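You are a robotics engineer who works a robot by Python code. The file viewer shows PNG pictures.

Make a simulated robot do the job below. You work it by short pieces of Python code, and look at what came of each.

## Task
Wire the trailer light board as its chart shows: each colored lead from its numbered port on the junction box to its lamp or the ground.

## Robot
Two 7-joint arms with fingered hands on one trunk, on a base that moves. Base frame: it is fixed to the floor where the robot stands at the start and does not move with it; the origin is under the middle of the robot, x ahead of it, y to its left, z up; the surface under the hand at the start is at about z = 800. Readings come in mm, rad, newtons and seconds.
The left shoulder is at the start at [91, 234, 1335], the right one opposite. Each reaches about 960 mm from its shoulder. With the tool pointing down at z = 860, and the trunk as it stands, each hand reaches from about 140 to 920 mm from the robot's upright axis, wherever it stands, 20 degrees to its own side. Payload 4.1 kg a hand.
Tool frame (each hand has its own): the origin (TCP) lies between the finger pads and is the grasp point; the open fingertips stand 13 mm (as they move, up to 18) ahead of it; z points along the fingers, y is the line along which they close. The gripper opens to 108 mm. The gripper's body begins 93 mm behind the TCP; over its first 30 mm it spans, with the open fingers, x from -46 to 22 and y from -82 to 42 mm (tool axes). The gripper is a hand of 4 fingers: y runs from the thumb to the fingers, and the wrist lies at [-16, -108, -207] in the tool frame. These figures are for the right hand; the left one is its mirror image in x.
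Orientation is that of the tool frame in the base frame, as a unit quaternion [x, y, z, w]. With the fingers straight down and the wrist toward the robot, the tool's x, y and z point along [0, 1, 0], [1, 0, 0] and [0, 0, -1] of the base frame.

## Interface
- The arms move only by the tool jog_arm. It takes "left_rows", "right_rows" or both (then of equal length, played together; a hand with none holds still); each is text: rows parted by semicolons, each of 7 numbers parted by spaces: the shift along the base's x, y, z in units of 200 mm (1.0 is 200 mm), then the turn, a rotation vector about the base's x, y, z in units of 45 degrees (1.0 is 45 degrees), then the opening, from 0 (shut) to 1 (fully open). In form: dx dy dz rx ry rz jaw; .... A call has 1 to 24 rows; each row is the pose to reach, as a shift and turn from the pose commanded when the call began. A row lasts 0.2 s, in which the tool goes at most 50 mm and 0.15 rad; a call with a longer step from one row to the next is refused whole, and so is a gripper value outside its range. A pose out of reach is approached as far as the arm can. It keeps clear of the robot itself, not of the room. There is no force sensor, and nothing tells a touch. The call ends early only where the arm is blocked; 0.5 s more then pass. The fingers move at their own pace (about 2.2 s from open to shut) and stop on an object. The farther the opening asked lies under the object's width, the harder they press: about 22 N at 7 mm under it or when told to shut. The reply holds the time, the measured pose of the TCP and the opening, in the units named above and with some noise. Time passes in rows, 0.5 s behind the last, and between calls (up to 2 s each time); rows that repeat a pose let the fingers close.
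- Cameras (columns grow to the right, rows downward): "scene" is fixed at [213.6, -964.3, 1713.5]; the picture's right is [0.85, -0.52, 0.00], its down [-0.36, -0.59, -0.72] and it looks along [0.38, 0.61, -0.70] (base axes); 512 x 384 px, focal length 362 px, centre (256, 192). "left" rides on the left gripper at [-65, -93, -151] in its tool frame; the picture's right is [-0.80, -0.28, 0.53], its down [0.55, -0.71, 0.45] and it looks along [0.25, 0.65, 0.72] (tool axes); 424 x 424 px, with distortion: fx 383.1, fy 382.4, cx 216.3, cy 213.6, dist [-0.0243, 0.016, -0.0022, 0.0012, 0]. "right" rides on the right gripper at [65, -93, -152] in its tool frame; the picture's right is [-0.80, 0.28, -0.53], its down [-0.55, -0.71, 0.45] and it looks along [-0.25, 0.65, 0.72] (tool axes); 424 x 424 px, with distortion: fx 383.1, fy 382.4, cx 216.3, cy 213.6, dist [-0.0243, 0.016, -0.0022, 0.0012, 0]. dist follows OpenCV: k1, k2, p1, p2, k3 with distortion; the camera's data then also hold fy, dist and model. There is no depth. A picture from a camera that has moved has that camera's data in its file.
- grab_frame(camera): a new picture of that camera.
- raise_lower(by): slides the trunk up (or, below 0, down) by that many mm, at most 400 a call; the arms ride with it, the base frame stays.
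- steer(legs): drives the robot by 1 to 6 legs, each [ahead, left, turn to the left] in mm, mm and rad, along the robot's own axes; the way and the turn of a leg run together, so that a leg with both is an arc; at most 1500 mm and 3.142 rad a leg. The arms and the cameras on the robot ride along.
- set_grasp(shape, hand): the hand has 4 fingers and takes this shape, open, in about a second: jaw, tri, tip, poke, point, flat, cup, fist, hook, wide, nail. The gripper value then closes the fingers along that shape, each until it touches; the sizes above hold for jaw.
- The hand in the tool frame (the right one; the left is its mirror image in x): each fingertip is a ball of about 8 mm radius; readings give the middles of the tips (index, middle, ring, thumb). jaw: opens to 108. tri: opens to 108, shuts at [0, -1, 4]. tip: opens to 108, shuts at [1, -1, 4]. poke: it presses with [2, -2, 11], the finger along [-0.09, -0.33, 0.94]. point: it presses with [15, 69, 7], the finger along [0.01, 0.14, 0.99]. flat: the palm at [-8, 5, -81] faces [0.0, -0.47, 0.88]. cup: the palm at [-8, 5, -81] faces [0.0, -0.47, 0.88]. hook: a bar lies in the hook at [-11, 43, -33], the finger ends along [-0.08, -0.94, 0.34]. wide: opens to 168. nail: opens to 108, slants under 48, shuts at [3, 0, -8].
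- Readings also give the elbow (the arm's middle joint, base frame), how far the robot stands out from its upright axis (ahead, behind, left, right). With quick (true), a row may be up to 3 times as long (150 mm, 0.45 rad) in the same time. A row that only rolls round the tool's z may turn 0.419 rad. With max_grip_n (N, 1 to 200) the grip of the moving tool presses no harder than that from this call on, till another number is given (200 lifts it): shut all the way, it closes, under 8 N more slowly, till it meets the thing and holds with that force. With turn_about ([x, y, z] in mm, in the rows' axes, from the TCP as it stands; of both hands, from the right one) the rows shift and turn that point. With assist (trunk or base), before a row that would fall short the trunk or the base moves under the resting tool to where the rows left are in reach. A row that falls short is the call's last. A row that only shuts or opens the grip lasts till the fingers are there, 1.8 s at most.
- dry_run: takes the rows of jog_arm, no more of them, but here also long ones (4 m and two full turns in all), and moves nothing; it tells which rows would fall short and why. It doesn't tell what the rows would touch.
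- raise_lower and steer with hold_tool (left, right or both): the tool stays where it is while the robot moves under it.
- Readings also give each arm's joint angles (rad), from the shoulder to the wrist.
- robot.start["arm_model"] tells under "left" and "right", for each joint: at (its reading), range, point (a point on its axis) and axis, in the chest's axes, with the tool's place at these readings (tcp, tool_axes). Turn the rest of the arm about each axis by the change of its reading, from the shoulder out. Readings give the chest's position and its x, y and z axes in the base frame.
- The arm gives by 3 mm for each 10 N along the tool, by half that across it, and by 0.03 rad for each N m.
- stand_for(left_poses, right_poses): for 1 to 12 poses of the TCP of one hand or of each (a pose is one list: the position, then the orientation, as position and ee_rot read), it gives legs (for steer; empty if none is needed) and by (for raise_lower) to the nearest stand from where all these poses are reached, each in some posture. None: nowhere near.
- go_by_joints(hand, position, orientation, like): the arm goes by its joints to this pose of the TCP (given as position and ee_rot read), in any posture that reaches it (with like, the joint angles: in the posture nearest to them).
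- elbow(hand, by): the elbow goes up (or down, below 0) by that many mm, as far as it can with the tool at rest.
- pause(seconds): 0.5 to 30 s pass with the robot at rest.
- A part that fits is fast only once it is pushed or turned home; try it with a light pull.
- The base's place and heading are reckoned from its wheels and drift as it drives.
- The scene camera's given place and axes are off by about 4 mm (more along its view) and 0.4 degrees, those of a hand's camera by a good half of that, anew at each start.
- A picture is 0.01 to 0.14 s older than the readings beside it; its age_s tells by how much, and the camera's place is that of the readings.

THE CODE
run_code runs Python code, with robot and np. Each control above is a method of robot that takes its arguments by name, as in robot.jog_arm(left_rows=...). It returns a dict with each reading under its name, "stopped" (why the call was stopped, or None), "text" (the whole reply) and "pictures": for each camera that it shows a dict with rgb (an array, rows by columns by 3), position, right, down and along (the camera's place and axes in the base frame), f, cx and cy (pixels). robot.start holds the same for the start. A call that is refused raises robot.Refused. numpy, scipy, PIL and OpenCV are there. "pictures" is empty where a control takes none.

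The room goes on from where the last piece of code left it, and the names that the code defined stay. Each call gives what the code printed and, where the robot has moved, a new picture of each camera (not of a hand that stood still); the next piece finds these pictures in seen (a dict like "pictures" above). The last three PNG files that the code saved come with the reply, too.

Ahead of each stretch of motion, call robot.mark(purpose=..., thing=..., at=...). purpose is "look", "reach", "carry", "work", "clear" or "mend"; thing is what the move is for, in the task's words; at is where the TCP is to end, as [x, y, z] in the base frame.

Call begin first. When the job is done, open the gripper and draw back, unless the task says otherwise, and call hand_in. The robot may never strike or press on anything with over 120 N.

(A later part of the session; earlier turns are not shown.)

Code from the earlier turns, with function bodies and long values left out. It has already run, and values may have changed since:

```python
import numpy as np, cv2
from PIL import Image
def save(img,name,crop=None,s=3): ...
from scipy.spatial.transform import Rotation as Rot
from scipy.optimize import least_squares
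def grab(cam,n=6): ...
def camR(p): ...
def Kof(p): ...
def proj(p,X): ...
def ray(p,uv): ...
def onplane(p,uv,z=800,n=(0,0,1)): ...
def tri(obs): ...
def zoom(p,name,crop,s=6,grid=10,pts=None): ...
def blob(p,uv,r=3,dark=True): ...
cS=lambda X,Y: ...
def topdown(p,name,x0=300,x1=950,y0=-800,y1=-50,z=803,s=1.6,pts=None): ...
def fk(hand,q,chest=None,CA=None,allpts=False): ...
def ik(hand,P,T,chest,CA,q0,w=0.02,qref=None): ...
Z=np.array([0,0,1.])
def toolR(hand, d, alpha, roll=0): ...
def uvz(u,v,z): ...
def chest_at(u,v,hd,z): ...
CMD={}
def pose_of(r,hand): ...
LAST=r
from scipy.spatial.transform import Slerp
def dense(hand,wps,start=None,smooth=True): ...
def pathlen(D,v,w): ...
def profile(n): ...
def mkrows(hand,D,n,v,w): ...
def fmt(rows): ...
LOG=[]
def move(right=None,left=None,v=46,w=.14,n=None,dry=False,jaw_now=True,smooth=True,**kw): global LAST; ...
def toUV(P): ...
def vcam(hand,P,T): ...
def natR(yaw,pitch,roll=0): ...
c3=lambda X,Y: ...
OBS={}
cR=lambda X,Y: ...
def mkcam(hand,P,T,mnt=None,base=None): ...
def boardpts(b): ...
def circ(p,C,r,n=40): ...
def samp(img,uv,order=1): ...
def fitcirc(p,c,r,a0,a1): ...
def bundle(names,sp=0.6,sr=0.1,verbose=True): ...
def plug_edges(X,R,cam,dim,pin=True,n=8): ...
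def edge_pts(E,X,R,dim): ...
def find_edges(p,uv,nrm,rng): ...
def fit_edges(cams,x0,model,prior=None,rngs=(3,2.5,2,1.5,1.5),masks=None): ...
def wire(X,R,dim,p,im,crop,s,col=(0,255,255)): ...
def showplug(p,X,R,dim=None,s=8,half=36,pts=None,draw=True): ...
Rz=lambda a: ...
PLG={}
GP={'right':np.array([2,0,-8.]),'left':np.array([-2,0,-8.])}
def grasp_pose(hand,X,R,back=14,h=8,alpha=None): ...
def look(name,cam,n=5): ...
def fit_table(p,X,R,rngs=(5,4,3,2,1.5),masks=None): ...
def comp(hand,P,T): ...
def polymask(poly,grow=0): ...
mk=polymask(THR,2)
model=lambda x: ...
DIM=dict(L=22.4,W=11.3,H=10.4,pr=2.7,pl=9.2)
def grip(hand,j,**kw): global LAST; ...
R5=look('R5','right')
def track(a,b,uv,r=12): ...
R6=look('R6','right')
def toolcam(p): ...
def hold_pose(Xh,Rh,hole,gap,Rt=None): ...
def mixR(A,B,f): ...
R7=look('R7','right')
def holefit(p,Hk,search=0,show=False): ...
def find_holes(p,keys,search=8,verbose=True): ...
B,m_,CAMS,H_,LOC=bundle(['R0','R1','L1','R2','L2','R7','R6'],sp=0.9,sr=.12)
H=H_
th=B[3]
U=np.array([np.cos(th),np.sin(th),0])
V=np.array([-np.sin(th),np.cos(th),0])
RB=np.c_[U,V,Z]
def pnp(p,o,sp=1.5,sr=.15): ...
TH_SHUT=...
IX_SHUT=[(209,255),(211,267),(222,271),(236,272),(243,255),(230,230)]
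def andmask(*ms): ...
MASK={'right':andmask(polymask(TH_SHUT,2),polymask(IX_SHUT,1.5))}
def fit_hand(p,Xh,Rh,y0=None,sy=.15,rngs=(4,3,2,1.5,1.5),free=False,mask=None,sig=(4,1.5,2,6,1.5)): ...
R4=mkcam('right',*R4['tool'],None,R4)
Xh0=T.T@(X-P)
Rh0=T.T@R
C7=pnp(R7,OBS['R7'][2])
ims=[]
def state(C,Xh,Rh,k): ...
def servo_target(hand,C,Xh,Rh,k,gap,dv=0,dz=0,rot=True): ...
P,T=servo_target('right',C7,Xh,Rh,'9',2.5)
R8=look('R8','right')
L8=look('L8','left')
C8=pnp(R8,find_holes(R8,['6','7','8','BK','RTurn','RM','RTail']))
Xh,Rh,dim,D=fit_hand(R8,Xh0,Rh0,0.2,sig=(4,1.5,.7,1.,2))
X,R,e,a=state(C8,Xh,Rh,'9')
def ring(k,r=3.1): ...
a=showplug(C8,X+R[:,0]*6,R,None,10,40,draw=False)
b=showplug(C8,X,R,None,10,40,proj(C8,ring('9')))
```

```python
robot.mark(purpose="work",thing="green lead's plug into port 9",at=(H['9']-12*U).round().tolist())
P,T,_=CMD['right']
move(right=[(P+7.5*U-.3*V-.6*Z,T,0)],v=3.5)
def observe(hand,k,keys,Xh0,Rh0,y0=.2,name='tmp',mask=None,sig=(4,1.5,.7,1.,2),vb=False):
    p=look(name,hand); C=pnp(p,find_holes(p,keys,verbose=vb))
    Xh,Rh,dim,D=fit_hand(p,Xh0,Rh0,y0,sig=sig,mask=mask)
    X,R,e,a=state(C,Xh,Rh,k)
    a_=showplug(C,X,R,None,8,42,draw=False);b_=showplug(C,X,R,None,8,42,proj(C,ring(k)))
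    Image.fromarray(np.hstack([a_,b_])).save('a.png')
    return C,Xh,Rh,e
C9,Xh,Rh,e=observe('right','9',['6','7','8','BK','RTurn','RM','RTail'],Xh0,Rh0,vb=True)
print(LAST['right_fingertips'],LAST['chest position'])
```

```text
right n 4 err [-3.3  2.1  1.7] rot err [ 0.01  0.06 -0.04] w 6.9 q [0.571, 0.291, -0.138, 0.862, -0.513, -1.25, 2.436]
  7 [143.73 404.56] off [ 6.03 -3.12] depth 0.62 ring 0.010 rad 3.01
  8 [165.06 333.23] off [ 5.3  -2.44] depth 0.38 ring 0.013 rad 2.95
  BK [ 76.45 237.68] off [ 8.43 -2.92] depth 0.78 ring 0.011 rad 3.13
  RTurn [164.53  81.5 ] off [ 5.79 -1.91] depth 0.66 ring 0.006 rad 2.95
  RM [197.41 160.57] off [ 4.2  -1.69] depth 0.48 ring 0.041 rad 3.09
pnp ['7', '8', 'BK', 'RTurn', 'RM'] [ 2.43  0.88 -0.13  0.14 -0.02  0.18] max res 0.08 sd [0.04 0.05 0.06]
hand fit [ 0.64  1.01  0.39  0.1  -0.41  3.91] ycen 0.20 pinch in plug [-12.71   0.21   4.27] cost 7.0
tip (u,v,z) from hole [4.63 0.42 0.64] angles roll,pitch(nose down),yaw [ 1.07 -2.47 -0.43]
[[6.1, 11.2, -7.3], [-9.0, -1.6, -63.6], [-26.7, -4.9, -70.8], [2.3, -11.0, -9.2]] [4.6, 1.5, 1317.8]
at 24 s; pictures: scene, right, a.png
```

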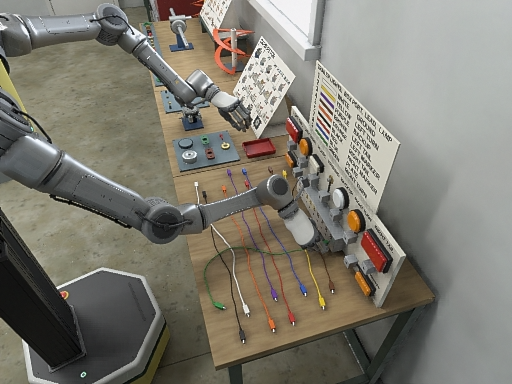

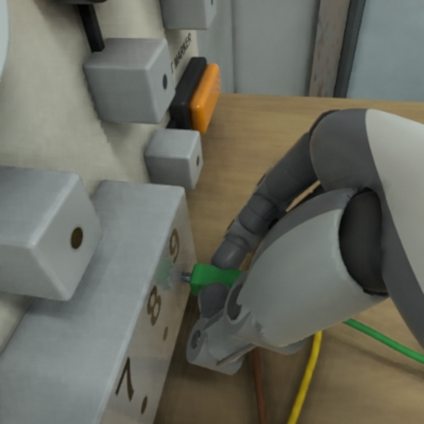

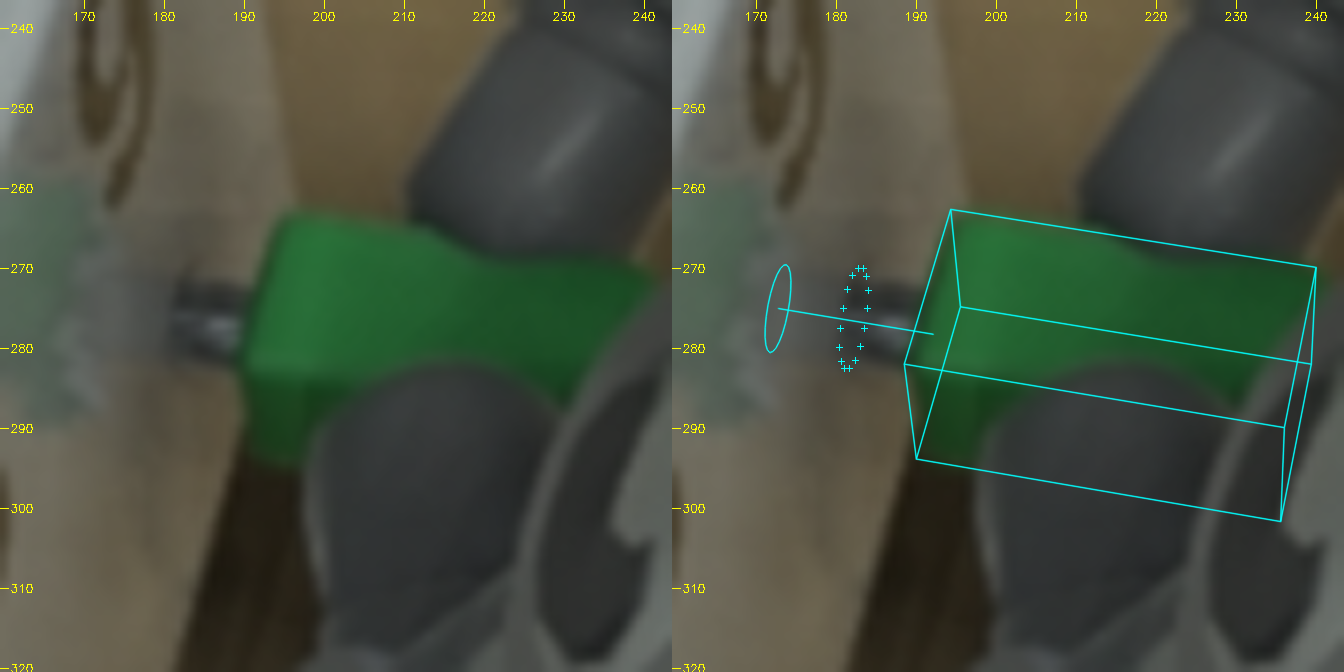

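```python
P,T,_=CMD['right']
move(right=[(P+6.5*U-.2*V,T,0)],v=3.5)
C10,Xh,Rh,e=observe('right','9',['6','7','8','BK','RTurn','RM','RTail'],Xh0,Rh0,vb=True)
print(LAST['right_fingertips'],LAST['chest position'])
print(RB.T@(C10['tool2'][0]-C9['tool2'][0]),RB.T@(C9['tool2'][0]-C8['tool2'][0]))
```

```text
right n 2 err [-3.2  4.8  1.7] rot err [ 0.12  0.05 -0.01] w 7.7 q [0.592, 0.293, -0.141, 0.822, -0.51, -1.234, 2.445]
  7 [154.92 407.95] off [0.71 3.93] depth 0.59 ring 0.026 rad 3.06
  8 [175.05 335.71] off [0.72 3.09] depth 0.38 ring 0.018 rad 2.98
  BK [ 90.97 240.31] off [0.56 3.47] depth 0.75 ring 0.015 rad 3.25
  RTurn [174.54  82.14] off [1.36 1.09] depth 0.63 ring 0.012 rad 3.04
  RM [204.47 161.53] off [1.19 1.25] depth 0.41 ring 0.043 rad 3.15
pnp ['7', '8', 'BK', 'RTurn', 'RM'] [ 0.48 -1.6  -0.22  0.01  0.05  0.12] max res 0.14 sd [0.04 0.05 0.06]
hand fit [-0.31  0.9   0.37 -0.55  1.84  2.6 ] ycen 0.18 pinch in plug [-13.57   0.15   3.69] cost 11.4
tip (u,v,z) from hole [ 8.39 -0.26  0.1 ] angles roll,pitch(nose down),yaw [ 0.49 -0.15 -1.74]
[[3.3, 11.0, -9.1], [-9.0, -1.6, -63.6], [-26.7, -4.9, -70.8], [2.3, -11.0, -9.2]] [4.5, 2.0, 1317.8]
[ 4.71 -0.42 -0.09] [ 6.5   0.37 -0.06]
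at 25 s; pictures: scene, right, a.png
```

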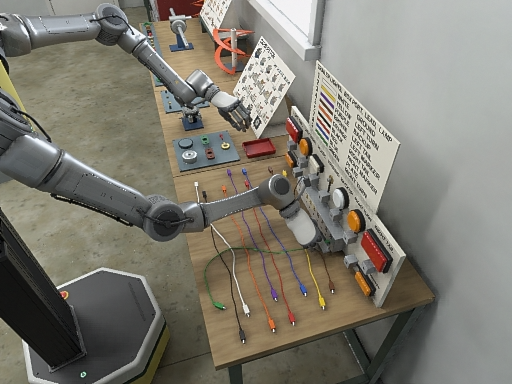

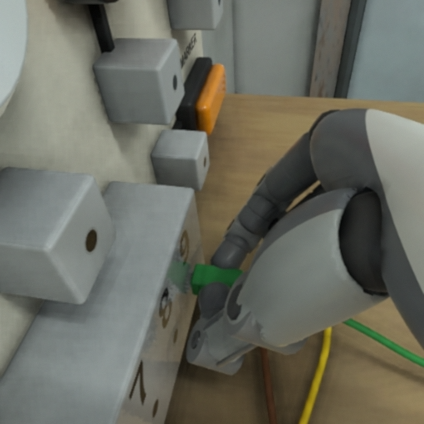

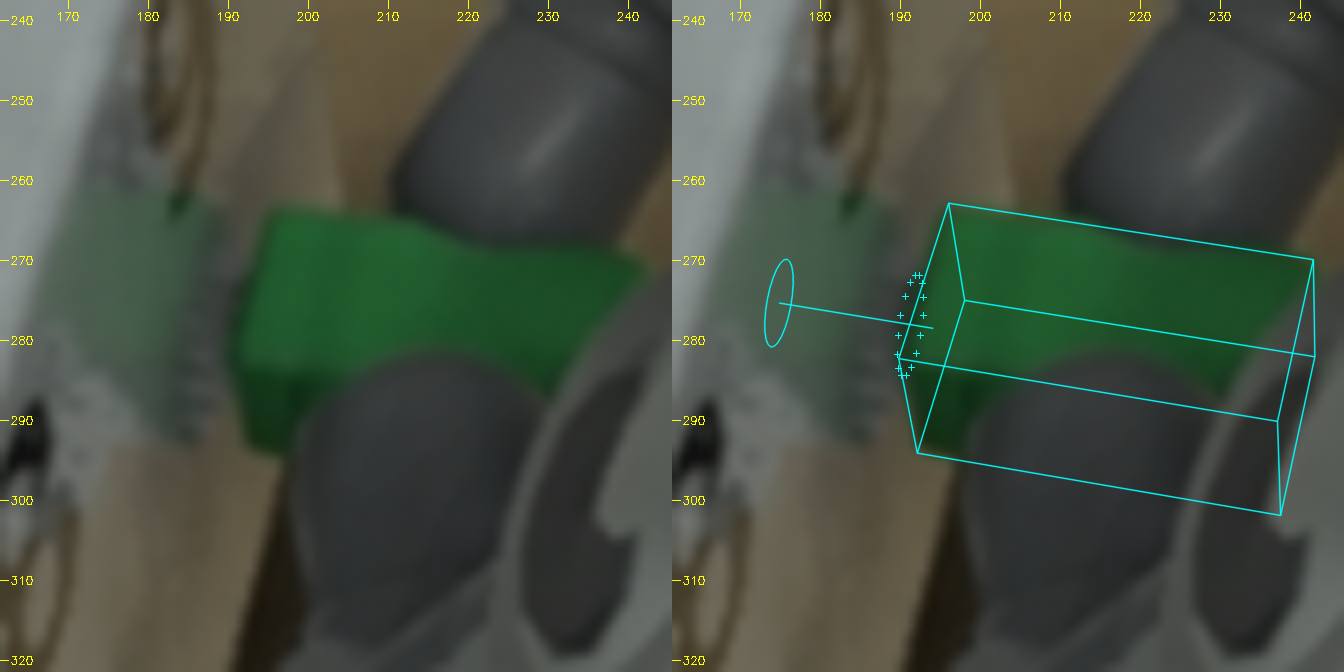

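```python
P,T,_=CMD['right']
move(right=[(P+3*U,T,0)],v=3.5)
C11,Xh,Rh,e=observe('right','9',['6','7','8','BK','RTurn','RM','RTail'],Xh0,Rh0,vb=False)
print(LAST['right_fingertips'],LAST['chest position'])
print(RB.T@(C11['tool2'][0]-C10['tool2'][0]))
```

```text
right n 1 err [-4.3  3.6  0.9] rot err [ 0.12  0.01 -0.02] w 7.9 q [0.6, 0.293, -0.143, 0.808, -0.51, -1.229, 2.45]
pnp ['7', '8', 'BK', 'RTurn', 'RM'] [-0.12  0.19  0.89  0.01  0.06  0.06] max res 0.09 sd [0.04 0.05 0.06]
hand fit [-0.67  1.29  0.87 -0.47  2.3   3.28] ycen 0.20 pinch in plug [-13.47   0.17   3.85] cost 10.1
tip (u,v,z) from hole [9.25 0.33 0.83] angles roll,pitch(nose down),yaw [ 0.59  0.27 -1.14]
[[3.3, 11.0, -9.1], [-9.0, -1.6, -63.6], [-26.7, -4.9, -70.8], [2.8, -11.5, -10.7]] [4.4, -1.3, 1316.8]
[1.22 0.09 0.31]
at 26 s; pictures: scene, a.png
```

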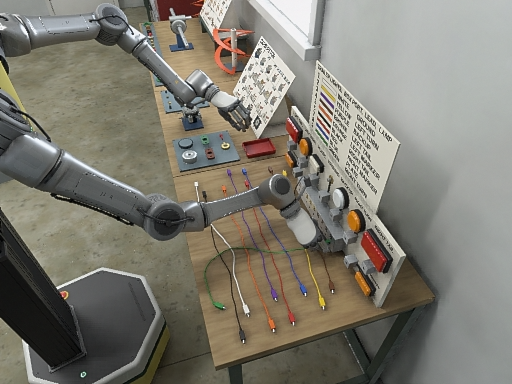

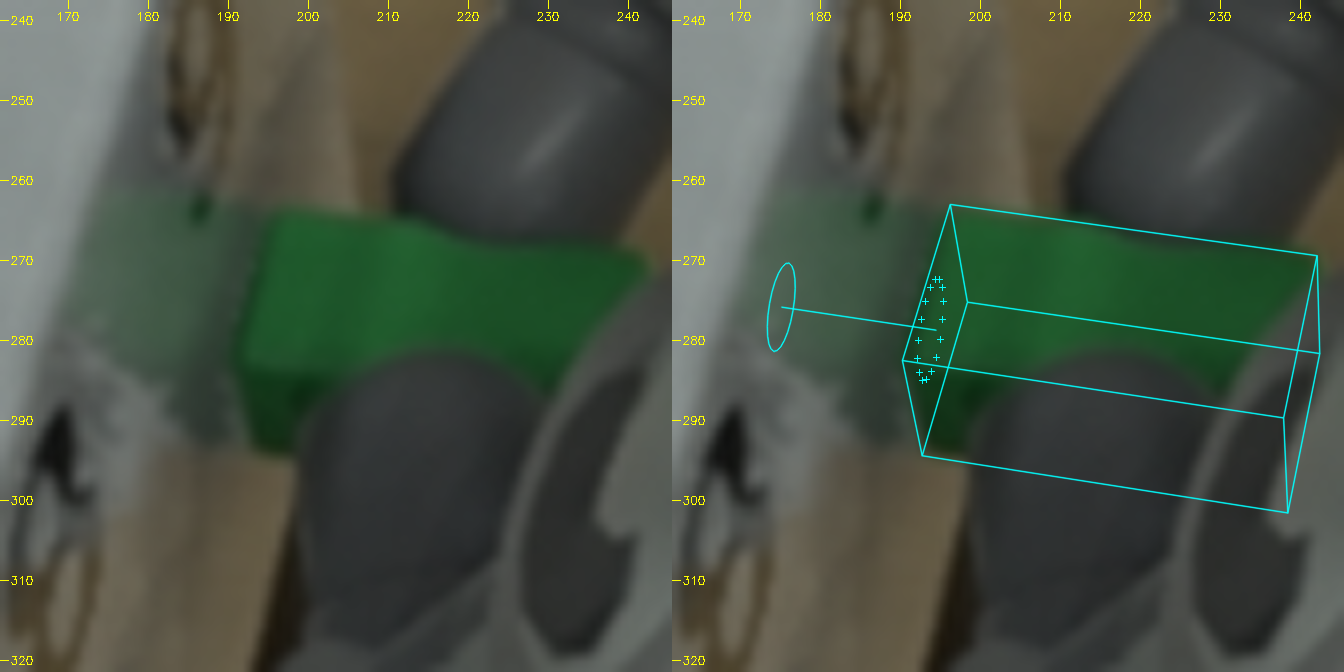

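```python
P,T,_=CMD['right']
move(right=[(P+3*U,T,0)],v=3.5)
C12,Xh,Rh,e=observe('right','9',['6','7','8','BK','RTurn','RM','RTail'],Xh0,Rh0,vb=False)
print(LAST['right_fingertips'],LAST['chest position'])
print(RB.T@(C12['tool2'][0]-C11['tool2'][0]))
Image.fromarray(np.hstack([zoom(c,None,(172,250,212,305),12,10) for c in (C10,C11,C12)])).save('b.png')
```

```text
right n 1 err [-6.7  4.   0.7] rot err [ 0.07  0.17 -0.15] w 8.5 q [0.606, 0.293, -0.143, 0.794, -0.508, -1.223, 2.452]
pnp ['7', '8', 'BK', 'RTurn', 'RM'] [-0.19  0.16  0.86  0.07  0.    0.12] max res 0.13 sd [0.04 0.05 0.06]
hand fit [-1.19  1.81  1.44 -0.36  2.34  4.69] ycen 0.22 pinch in plug [-12.92   0.21   2.93] cost 9.9
tip (u,v,z) from hole [9.26 0.88 1.13] angles roll,pitch(nose down),yaw [0.66 0.4  0.2 ]
[[3.3, 11.0, -9.1], [-9.0, -1.6, -63.6], [-26.7, -4.9, -70.8], [2.4, -12.0, -10.1]] [3.5, 0.5, 1316.6]
[ 0.49 -0.22 -0.23]
at 26 s; pictures: scene, a.png, b.png
```

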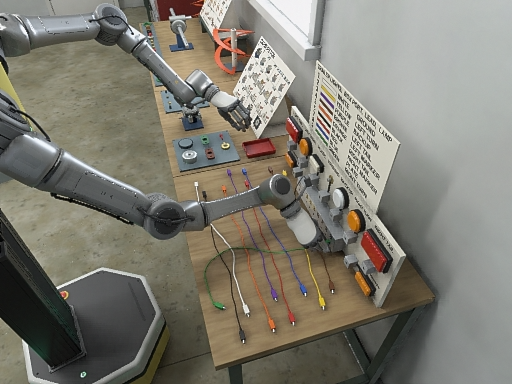

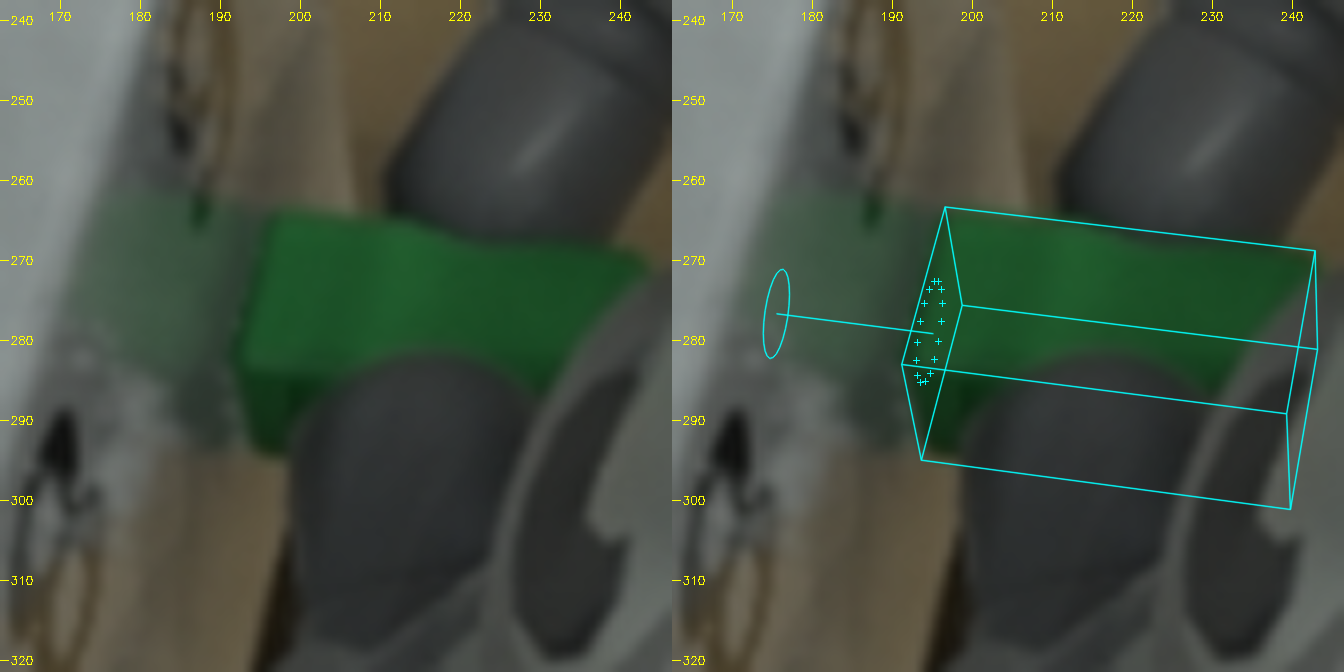

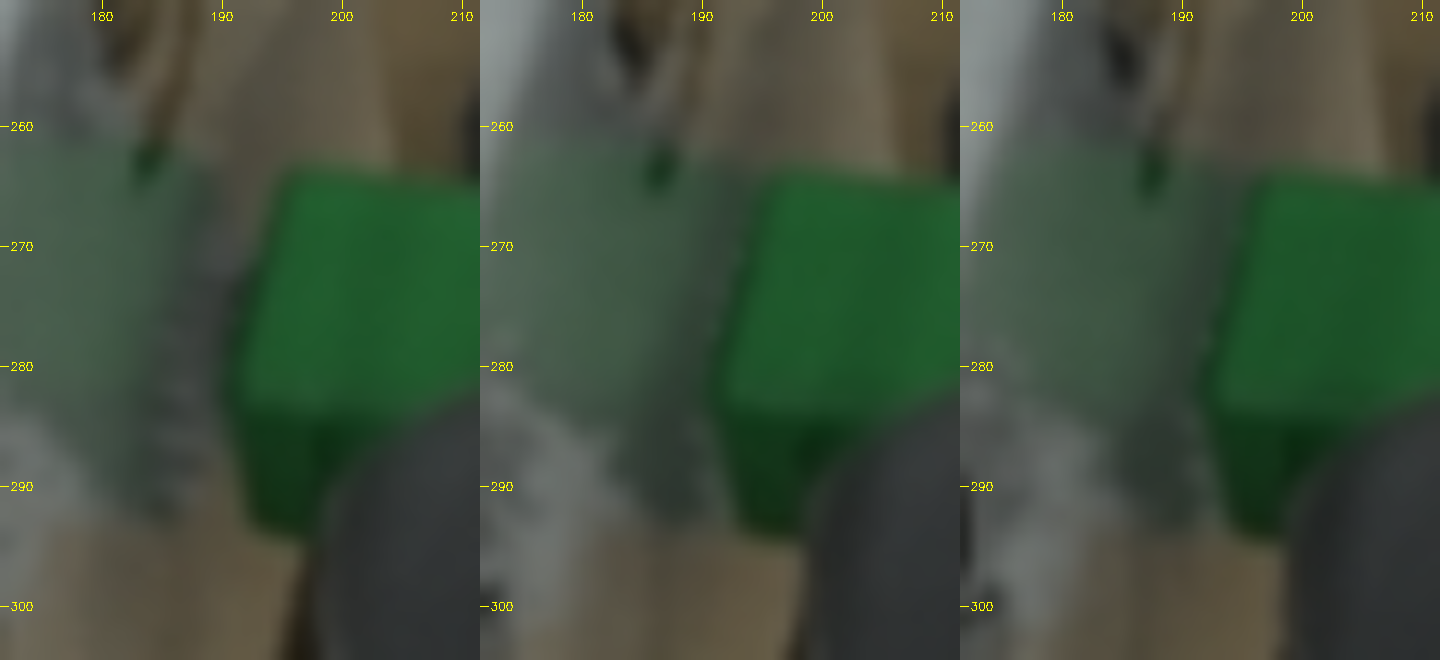

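```python
P,T,_=CMD['right']
move(right=[(P-9*U,T,0)],v=5)
C13,Xh,Rh,e=observe('right','9',['6','7','8','BK','RTurn','RM','RTail'],Xh0,Rh0,vb=False)
print(LAST['right_fingertips'],LAST['chest position'])
print(RB.T@(C13['tool2'][0]-C12['tool2'][0]))
```

```text
right n 2 err [0.6 2.9 1.6] rot err [0.08 0.05 0.1 ] w 7.3 q [0.588, 0.293, -0.138, 0.833, -0.513, -1.236, 2.443]
pnp ['7', '8', 'BK', 'RTurn', 'RM'] [ 0.26 -0.71  0.2   0.07 -0.06  0.05] max res 0.12 sd [0.04 0.05 0.06]
hand fit [-0.42  2.23  1.8  -0.45  2.83  4.87] ycen 0.26 pinch in plug [-13.67   0.24   1.74] cost 14.0
tip (u,v,z) from hole [9.06 1.31 1.73] angles roll,pitch(nose down),yaw [0.65 0.73 0.57]
[[3.3, 11.0, -9.1], [-9.0, -1.6, -63.6], [-26.7, -4.9, -70.8], [1.6, -12.7, -9.0]] [7.0, 0.2, 1317.1]
[-0.97 -0.01  0.24]
at 27 s; pictures: scene, a.png
```

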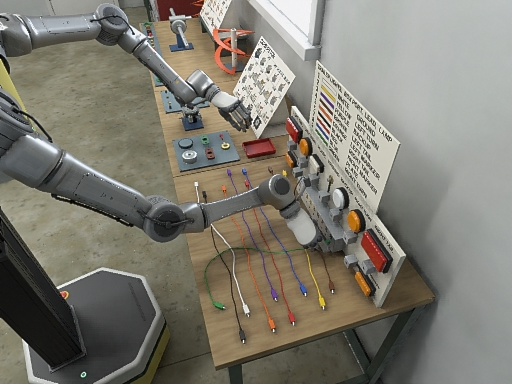

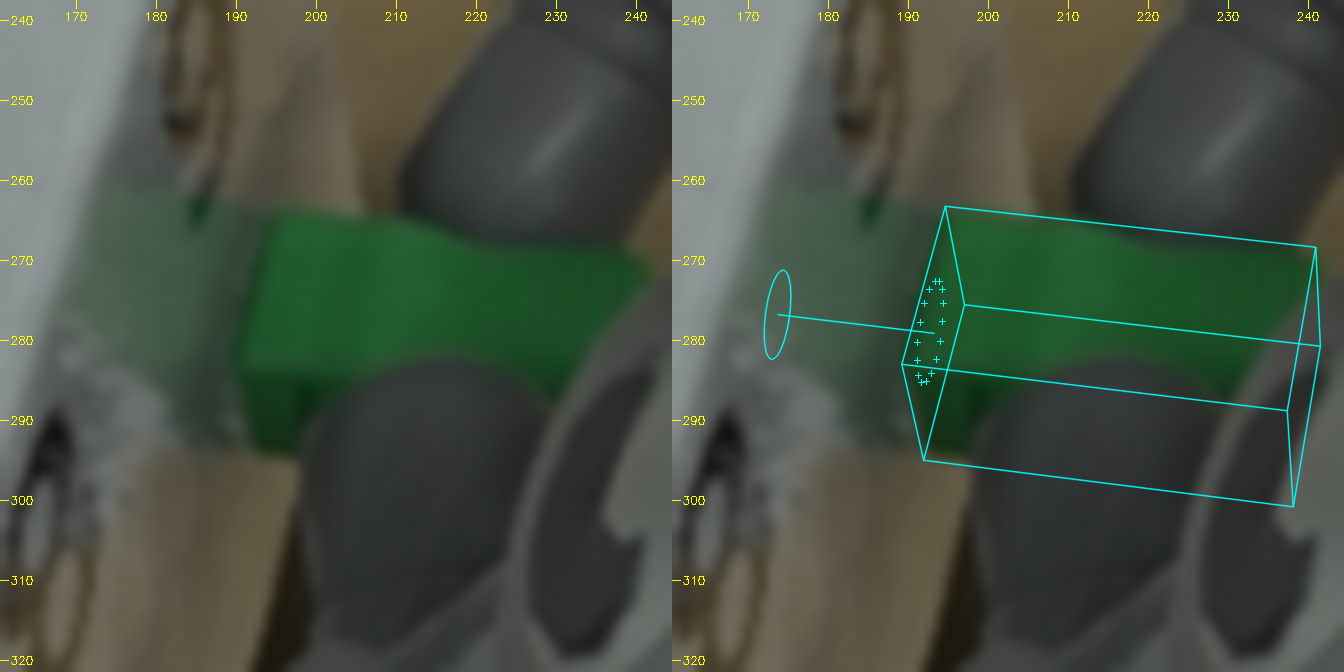

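```python
YP={'right':0.35,'left':0.35}
def fit_hand(p,Xh,Rh,y0=None,sy=.12,rngs=(4,3,2,1.5,1.5),mask=None,sig=(4,1.5,.7,1.,2)):
    h=p['hand']; pc=toolcam(p); G=GP[h]; y0=YP[h] if y0 is None else y0
    def model(x): return Xh+Rh@x[:3],Rh@Rot.from_rotvec(np.radians(x[3:6])).as_matrix(),DIM
    def ycen(x):
        X,R,_=model(x); return (X+R[:,0]*((G-X)@R[:,0]))[1]
    prior=lambda x:np.array([x[0]/sig[0],x[2]/sig[1],x[3]/sig[2],x[4]/sig[3],x[5]/sig[4],(ycen(x)-y0)/sy])
    x,D,s=fit_edges([pc],np.zeros(6),model,prior,rngs,[mask or MASK[h]])
    X,R,dim=model(x)
    print('hand fit',x,'pinch in plug',R.T@(G-X),'cost %.1f'%s.cost)
    return X,R,dim,D
def observe(hand,k,keys,Xh0,Rh0,name='tmp',vb=False,**kw):
    p=look(name,hand); C=pnp(p,find_holes(p,keys,verbose=vb))
    Xh,Rh,dim,D=fit_hand(p,Xh0,Rh0,**kw)
    X,R,e,a=state(C,Xh,Rh,k)
    a_=showplug(C,X,R,None,7,46,draw=False);b_=showplug(C,X,R,None,7,46,proj(C,ring(k)))
    Image.fromarray(np.hstack([a_,b_])).save('a.png')
    return C,Xh,Rh,e
for c in (C8,C9,C10,C11,C12,C13):
    Xh,Rh,_,_=fit_hand(c,Xh0,Rh0); state(c,Xh,Rh,'9')
XH_NOM,RH_NOM=Xh0.copy(),Rh0.copy()
def pregrasp(hand,X,R,up=30,**kw):
    P,T=grasp_pose(hand,X,R,**kw); return P+up*Z-.55*up*T[:,1],T
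def release(hand,side=0,jaw=.165,up=34):
    P,T,_=CMD[hand]; robot.mark(purpose="clear",thing="plug",at=(P-T[:,2]*up).round().tolist())
    return P,T
def multi(hand,segs,**kw):
    # segs: list of ('path',wps,v,w) or ('jaw',value); one call
    global LAST
    P0,T0,J0=CMD[hand]; rows=[]; cur=[P0,T0,J0]
    for s in segs:
        if s[0]=='jaw':
            last=rows[-1].copy() if rows else np.zeros(7); last[6]=s[1]; rows.append(last); cur=[cur[0],cur[1],s[1]]
        else:
            D=dense(hand,s[1],start=cur); L=pathlen(D,s[2],s[3])[-1]; n=1
            while profile(n)[1]<L: n+=1
            rows+=list(mkrows(hand,D,n,s[2],s[3])); cur=[D[0][-1].copy(),D[1][-1].as_matrix(),float(D[2][-1])]
    assert len(rows)<=24,len(rows)
    if kw.pop('dry',False):
        r=robot.dry_run(**{hand+'_rows':fmt(rows)}); print(len(rows),r['text']); return r
    r=robot.jog_arm(**{hand+'_rows':fmt(rows)},**kw); LAST=r; CMD[hand]=cur
    P,T=pose_of(r,hand)
    print(hand,'n',len(rows),'err',(P-cur[0]).round(1),'rot err',np.degrees(Rot.from_matrix(T@cur[1].T).as_rotvec()).round(2),'w',r[hand+'_width'],'q',r[hand+'_joint angles'],'clock',r['clock'])
    if r['stopped']: print('STOPPED',r['stopped'],r['text'])
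    LOG.append({k:v_ for k,v_ in r.items() if k!='pictures'})
    return r
def let_go(hand,what,side=0.,jaw=.165):
    P,T,_=CMD[hand]; Pe=P+30*Z-16*U+side*V
    robot.mark(purpose="clear",thing=what,at=Pe.round().tolist())
    multi(hand,[('jaw',jaw),('path',[(Pe,T,jaw)],16,.1)])
let_go('right',"green lead's plug in port 9")
Rg=look('Rg','right')
Pp,Tp=pregrasp('right',*PLG['blue']); P,T,_=CMD['right']
robot.mark(purpose="reach",thing="blue lead's left plug",at=grasp_pose('right',*PLG['blue'])[0].round().tolist())
wp=[(uvz(-110,0,905),mixR(T,Tp,.3),.21),(uvz(-165,220,885),mixR(T,Tp,.9),.21),(Pp,Tp,.21)]
move(right=wp,v=44,w=.14)
Rb=look('Rb','right');Lb=look('Lb','left')
X,R=fit_table(Rb,*PLG['blue'],masks=[mk]); print(X-PLG['blue'][0],np.degrees(np.arctan2(R[1,0],R[0,0])))
Image.fromarray(showplug(Rb,X,R,None,7,55)).save('a.png')
zoom(Rg,'b.png',(100,200,330,400),4,20);zoom(Lb,'c.png',(212,0,424,424),3,20)
```

```text
hand fit [0.85 1.45 0.51 0.04 1.47 5.14] pinch in plug [-14.68   0.34   2.2 ] cost 11.8
tip (u,v,z) from hole [-1.62  0.64  0.53] angles roll,pitch(nose down),yaw [ 1.17 -0.59  0.72]
hand fit [ 0.61  1.08  0.5   0.09 -0.41  3.85] pinch in plug [-14.34   0.36   2.7 ] cost 7.0
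tip (u,v,z) from hole [4.59 0.48 0.76] angles roll,pitch(nose down),yaw [ 1.07 -2.46 -0.49]
hand fit [-0.22  0.79  0.19 -0.56  1.89  2.77] pinch in plug [-13.6    0.31   2.45] cost 11.3
tip (u,v,z) from hole [ 8.47 -0.34 -0.09] angles roll,pitch(nose down),yaw [ 0.49 -0.1  -1.58]
hand fit [-0.5   0.9   0.29 -0.55  2.08  3.31] pinch in plug [-13.33   0.32   2.32] cost 10.2
tip (u,v,z) from hole [ 9.42 -0.06  0.29] angles roll,pitch(nose down),yaw [ 0.5   0.06 -1.11]
hand fit [-1.03  1.08  0.52 -0.87  2.32  4.28] pinch in plug [-12.81   0.31   2.06] cost 12.4
tip (u,v,z) from hole [9.4  0.09 0.2 ] angles roll,pitch(nose down),yaw [ 0.16  0.41 -0.22]
hand fit [-0.07  1.33  0.46 -0.67  2.74  5.06] pinch in plug [-13.8    0.33   1.97] cost 11.1
tip (u,v,z) from hole [9.39 0.44 0.4 ] angles roll,pitch(nose down),yaw [0.42 0.64 0.76]
right n 5 err [-1.3  2.9  1.9] rot err [0.19 0.03 0.14] w 18.9 q [0.529, 0.29, -0.103, 1.026, -0.515, -1.344, 2.353] clock 29.5
right n 15 err [-0.5  2.5 -0.3] rot err [ 0.28 -0.11 -0.03] w 23.9 q [0.464, 0.309, -0.712, 1.426, 0.19, -0.761, 1.323]
[-0.18  1.34  0.  ] 77.91906355543271
at 34 s; pictures: scene, right, a.png, b.png, c.png
```

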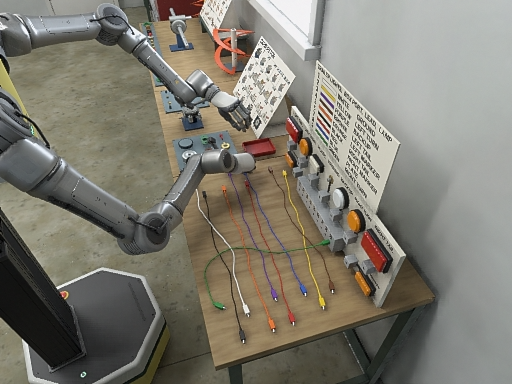

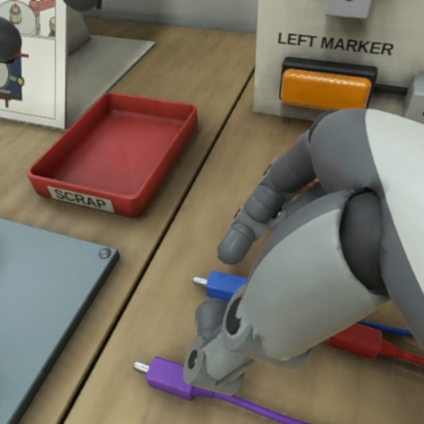

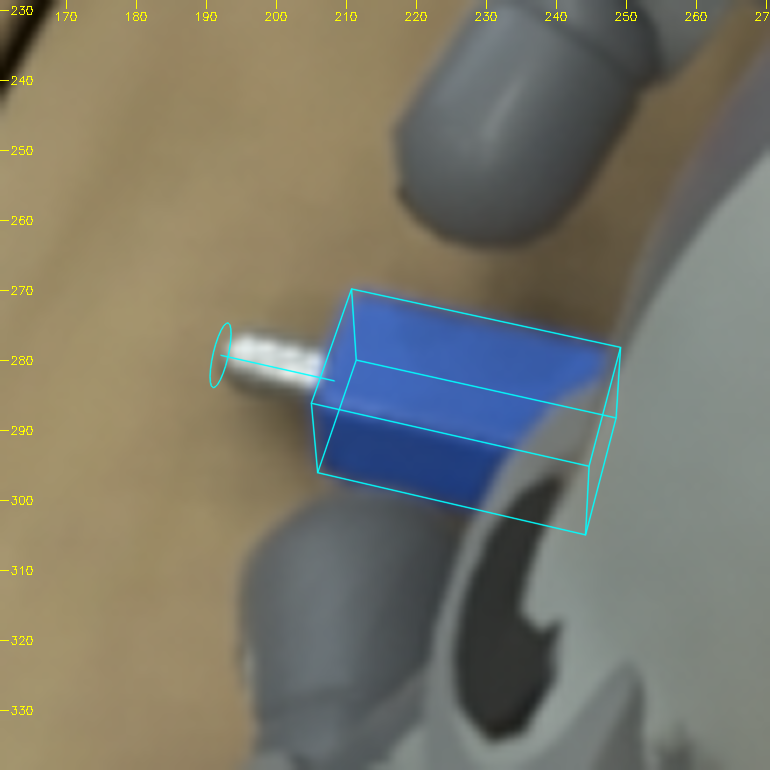

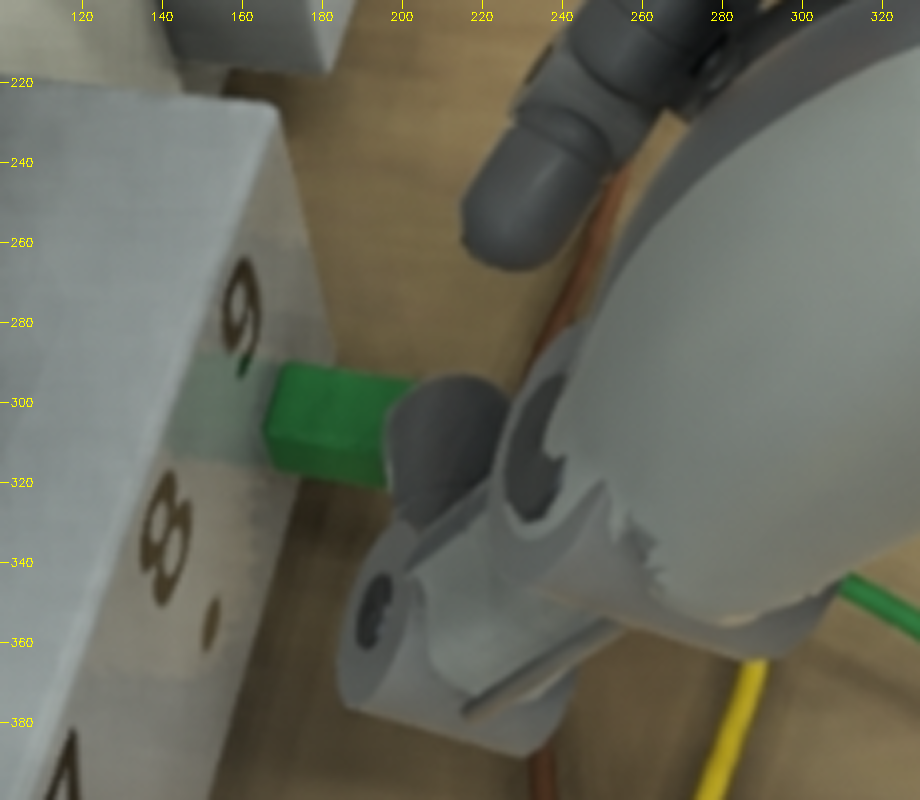

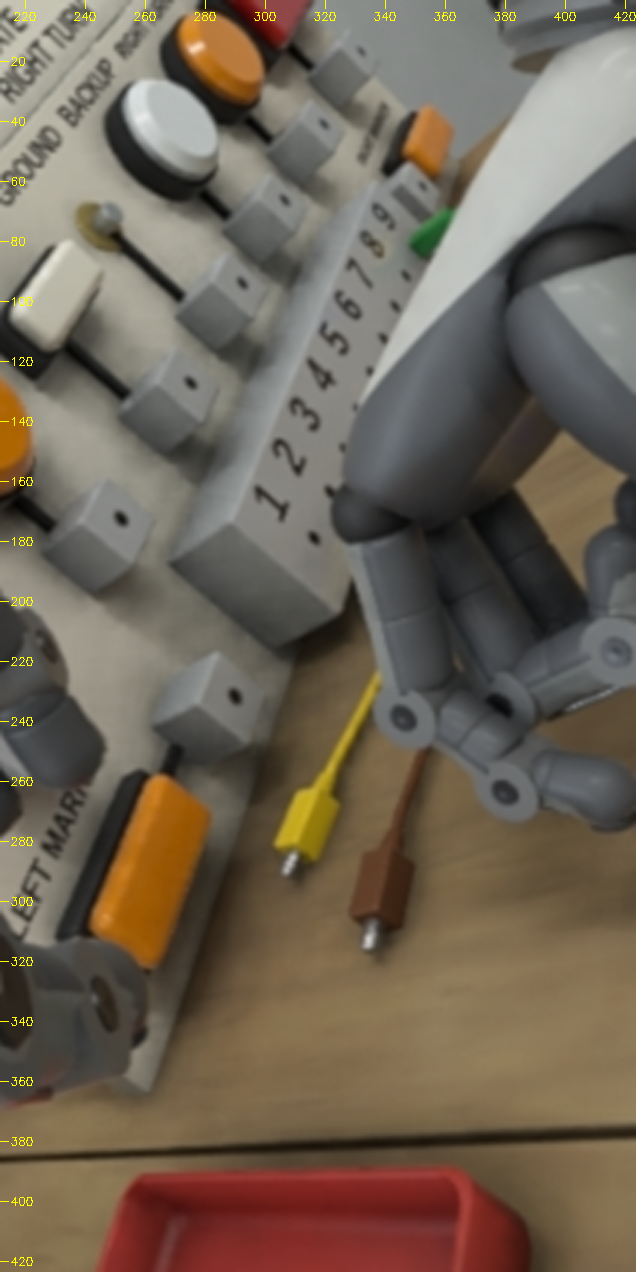

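```python
P,T=Rb['tool']
for nm,uv in (('MCP',(335,171)),('PIP',(346,239)),('DIP',(380,264)),('midPIP',(378,236)),('knuckle edge',(326,150)),('body',(350,95))):
    for x in ((12,) if nm[0]!='m' else (-3,)):
        Q=onplane(Lb,uv,(P+T[:,0]*x)@T[:,0],T[:,0])[0]; print(nm,T.T@(Q-P))
CG={'right':np.array([63.3,-93.4,-151.3]),'left':np.array([-65.2,-93.3,-152.])}
def est_pose(p):
    P,T=p['tool']; return (P+p['given'][0]-T@CG[p['hand']])/2,T
def do_grasp(hand,p,X,R,h=7.2,back=14,jaw=None,alpha=None):
    jaw=CMD[hand][2] if jaw is None else jaw
    Pg,Tg=grasp_pose(hand,X,R,back=back,h=h,alpha=alpha); Pm,Tm=p['tool']; off=CMD[hand][0]-Pm; off[2]=(CMD[hand][0]-est_pose(p)[0])[2]
    print('offset',off)
    multi(hand,[('path',[(Pg+off+13*Z,Tg,jaw),(Pg+off,Tg,jaw)],13,.08),('jaw',0)],max_grip_n=8)
    g=look('g',hand); print(g['tips'][[0,3]])
    return g
PLG['blue']=(X,R)
G=do_grasp('right',Rb,X,R)
Xh,Rh,_,D=fit_hand(G,XH_NOM,RH_NOM)
Image.fromarray(showplug(toolcam(G),Xh,Rh,None,8,46,D[0][2][D[0][4]>.1])).save('a.png')
```

```text
MCP [ 12.    30.82 -85.28]
PIP [ 12.    48.24 -40.15]
DIP [ 12.    33.69 -16.26]
midPIP [ -3.    34.25 -32.85]
knuckle edge [  12.     29.33 -101.11]
body [  12.     -4.08 -121.65]
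offset [ 0.47 -2.46  0.14]
right n 5 err [0.3 1.5 0.5] rot err [ 0.26 -0.12 -0.04] w 9.2 q [0.497, 0.284, -0.717, 1.272, 0.229, -0.649, 1.279] clock 35.4
[[  2.8  13.5  -6.6]
 [  0.4 -13.4  -9.2]]
hand fit [ 1.06  0.09 -0.3  -0.23  1.09 -0.09] pinch in plug [-14.86   0.35   3.11] cost 5.0
at 35 s; pictures: scene, right, a.png
```

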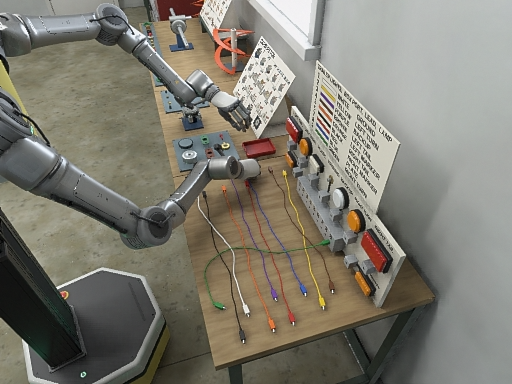

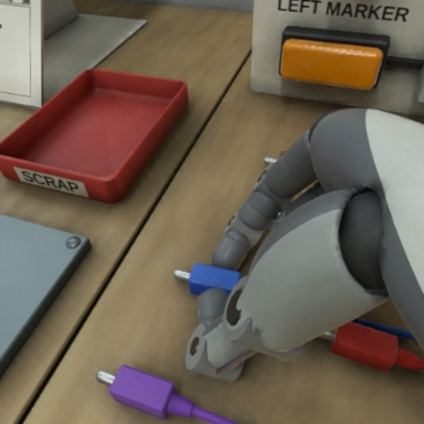

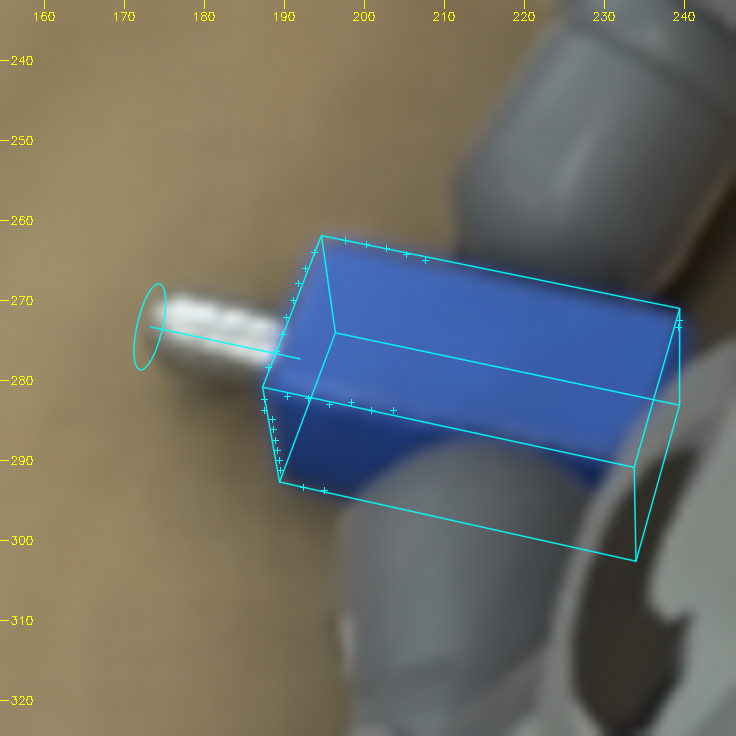

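```python
def rolled(deg): return Rot.from_rotvec(U*np.radians(deg)).as_matrix()@RB
def servo_target(hand,C,Xh,Rh,k,gap,Rt,dv=0,dz=0,rot=True):
    P,T=C['tool2']
    if rot: Pt,Tt=hold_pose(Xh,Rh,H[k]+dv*V+dz*Z,gap,Rt)
    else:
        Tt=T; tip=P+T@(Xh+Rh[:,0]*DIM['pl']); Pt=P+(H[k]+dv*V+dz*Z-gap*U-tip)
    return CMD[hand][0]+(Pt-P),Tt@T.T@CMD[hand][1]
def state(C,Xh,Rh,k):
    P,T=C['tool2']; X=P+T@Xh; R=T@Rh; tip=X+R[:,0]*DIM['pl']; e=RB.T@(tip-H[k]); d=RB.T@R[:,0]
    a=np.degrees([np.arctan2(R[2,1],R[2,2]),-np.arcsin(d[2]),np.arctan2(d[1],d[0])])
    print('tip (u,v,z) from hole',e,'roll,pitch(nose down),yaw',a); return X,R,e,a
RT=rolled(-12)
OFF={'right':np.array([0.5,-2,-0.7])}
def expect(Xh,Rh,hand,yaw=3.5,pitch=.5):
    sg=1 if hand=='right' else -1
    R=Rh@Rot.from_rotvec(np.radians([0,pitch,sg*yaw])).as_matrix(); c=Xh-14*Rh[:,0]
    return c+14*R[:,0],R
Xe,Re=expect(Xh,Rh,'right')
c0,CA0=np.array(LAST['chest position']),np.array(LAST['chest axes'])
for k in '8531':
    P,T=hold_pose(Xe,Re,H[k],-15,RT); q=ik('right',P,T,c0,CA0,np.array([.6,.29,-.14,.8,-.5,-1.2,2.45])); print(k,q[0],'%.1f %.3f %.2f'%q[1:])
def carry(hand,k,Xe,Re,Rt,mids,gap=9,what='',v=40,w=.13,dry=False):
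    P,T=hold_pose(Xe,Re,H[k],gap,Rt); P=P+OFF[hand]; Ps,Ts,_=CMD[hand]
    if not dry: robot.mark(purpose="carry",thing=what,at=P.round().tolist())
    wp=[(Ps+22*Z,Ts,0)]+[(uvz(*m[:3]),mixR(Ts,T,m[3]),0) for m in mids]+[(P-22*U+12*Z,T,0),(P,T,0)]
    P0,T0,_=CMD[hand]
    D=dense(hand,wp); Pd,Rd,Jd=D
    # speed limit: slow at lift-off and on arrival
    s=np.r_[0,np.cumsum(np.linalg.norm(np.diff(Pd,axis=0),axis=1))]
    vl=np.minimum(v,np.minimum(7+.55*s,5+.6*(s[-1]-s)))
    c=np.maximum(np.diff(s)/vl[1:],(Rd[1:]*Rd[:-1].inv()).magnitude()/w)+1e-9; c=np.r_[0,np.cumsum(c)]
    n=int(np.ceil(c[-1])); assert n<=24,n
    idx=np.interp(np.arange(1,n+1)/n*c[-1],c,np.arange(len(c))); sl=Slerp(np.arange(len(c)),Rd)
    rows=[np.r_[(np.array([np.interp(x,np.arange(len(c)),Pd[:,i]) for i in range(3)])-P0)/200,(sl(min(x,len(c)-1))*Rot.from_matrix(T0).inv()).as_rotvec()/(np.pi/4),0] for x in idx]
    if dry:
        r=robot.dry_run(**{hand+'_rows':fmt(rows)}); print(n,r['text']); return r
    global LAST
    r=robot.jog_arm(**{hand+'_rows':fmt(rows)},max_grip_n=200); LAST=r; CMD[hand]=[P,T,0]
    Pm,Tm=pose_of(r,hand); print(hand,'n',n,'err',(Pm-P).round(1),'rot err',np.degrees(Rot.from_matrix(Tm@T.T).as_rotvec()).round(2),'w',r[hand+'_width'],'q',r[hand+'_joint angles'],'clock',r['clock'])
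    if r['stopped']: print('STOPPED',r['stopped'],r['text'])
    LOG.append({k_:v_ for k_,v_ in r.items() if k_!='pictures'})
carry('right','8',Xe,Re,RT,[(-155,220,890,.25),(-115,10,895,.8)],what="blue lead's plug to port 8")
C,Xh,Rh,e=observe('right','8',['5','6','7','GND','BK','RTurn','RM','RTail'],Xe,Re,vb=True)
print('offset',CMD['right'][0]-C['tool2'][0])
```

```text
8 [ 0.71  0.19 -0.09  0.51 -0.84 -1.19  2.56] 0.0 0.000 0.45
5 [ 0.86  0.2  -0.81  0.39 -0.21 -1.34  2.78] 0.0 0.000 0.23
3 [ 1.12  0.08 -2.5   0.28  1.45 -1.21  3.  ] 0.7 0.002 0.00
1 [ 1.15 -0.   -2.57  0.27  1.54 -1.24  3.  ] 15.3 0.035 0.00
right n 19 err [-1.   1.1  0. ] rot err [-0.12 -0.04  0.04] w 8.5 q [0.585, 0.239, -0.244, 0.771, -0.703, -1.328, 2.513] clock 39.7
  6 [100.05 382.54] off [ 2.35 -0.82] depth 0.75 ring 0.009 rad 3.08
  7 [131.85 320.24] off [ 2.18 -0.39] depth 0.66 ring 0.014 rad 2.87
  BK [ 98.5  138.02] off [2.56 0.14] depth 0.77 ring 0.004 rad 3.14
  RTurn [172.89  74.57] off [1.81 0.15] depth 0.58 ring 0.023 rad 3.09
  RM [193.79 163.02] off [1.5 0.1] depth 0.47 ring 0.034 rad 2.97
  RTail [213.87  39.95] off [1.53 0.19] depth 0.40 ring 0.051 rad 2.91
pnp ['6', '7', 'BK', 'RTurn', 'RM', 'RTail'] [ 0.86  0.35  0.22 -0.   -0.04  0.12] max res 0.08 sd [0.04 0.07 0.07]
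hand fit [ 0.12 -0.42  0.91 -0.43  0.78 -1.67] pinch in plug [-15.03   0.37   1.99] cost 5.9
tip (u,v,z) from hole [-8.45 -0.9   0.48] roll,pitch(nose down),yaw [-12.53   0.3   -1.64]
offset [ 0.18 -1.47 -0.23]
at 40 s; pictures: scene, right, a.png
```

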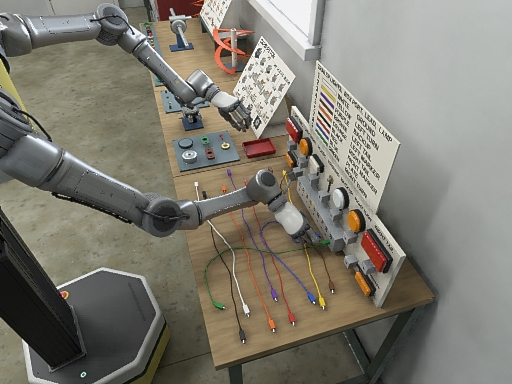

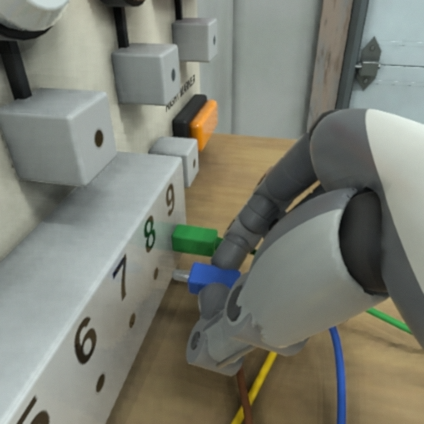

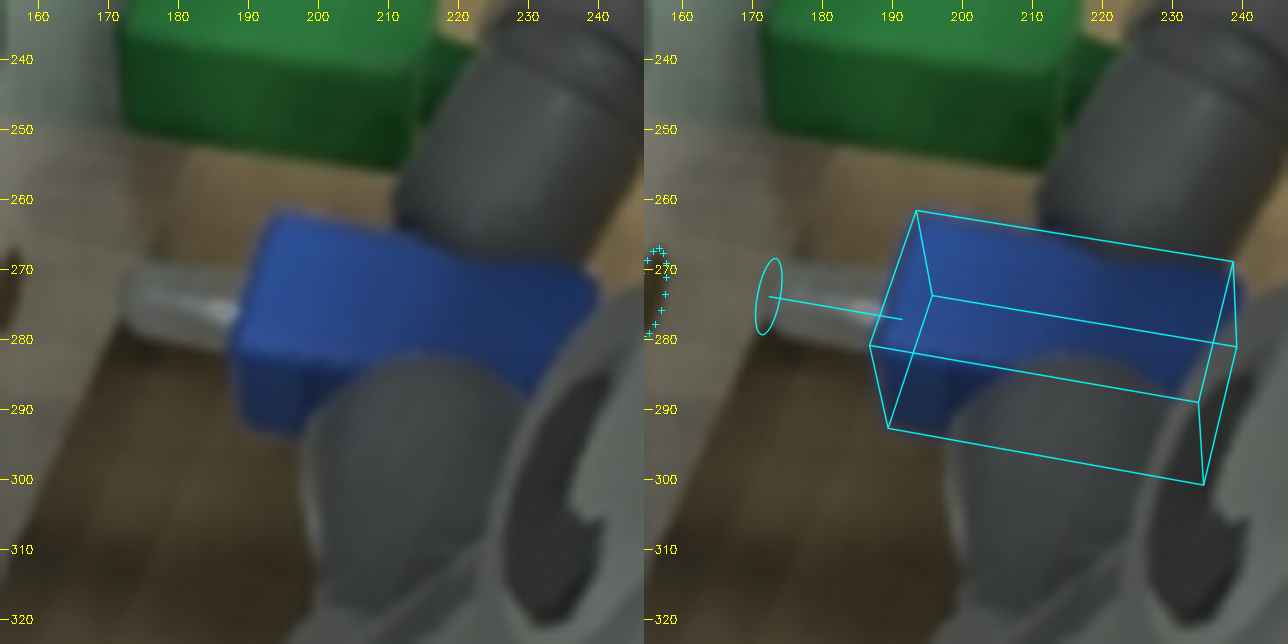

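```python
def align(hand,C,Xh,Rh,k,Rt,gap=2.,frac=.6,dv=0,dz=0):
    P,T=C['tool2']; R=T@Rh
    # turn only the pin's direction, by a share of the measured error
    rv=np.cross(R[:,0],U)*frac; Tt=Rot.from_rotvec(rv).as_matrix()@T
    Pt=H[k]+dv*V+dz*Z-gap*U-Tt@(Xh+Rh[:,0]*DIM['pl'])
    return CMD[hand][0]+(Pt-P),Tt@T.T@CMD[hand][1]
P,T=align('right',C,Xh,Rh,'8',RT)
move(right=[(P,T,0)],v=4.5)
C,Xh,Rh,e=observe('right','8',['5','6','7','GND','BK','RTurn','RM','RTail'],Xe,Re)
```

```text
right n 2 err [-1.4  2.7  0.1] rot err [-0.07  0.29 -0.1 ] w 8.3 q [0.597, 0.243, -0.248, 0.75, -0.7, -1.307, 2.512]
pnp ['6', '7', 'BK', 'RTurn', 'RM', 'RTail'] [ 0.05 -0.51  0.59  0.09 -0.13  0.14] max res 0.06 sd [0.04 0.07 0.06]
hand fit [ 0.21 -0.12  0.43 -0.42  0.68 -0.66] pinch in plug [-15.11   0.32   2.49] cost 7.5
tip (u,v,z) from hole [-3.25  0.74 -0.24] roll,pitch(nose down),yaw [-12.45   0.5    0.24]
at 41 s; pictures: scene, right, a.png
```

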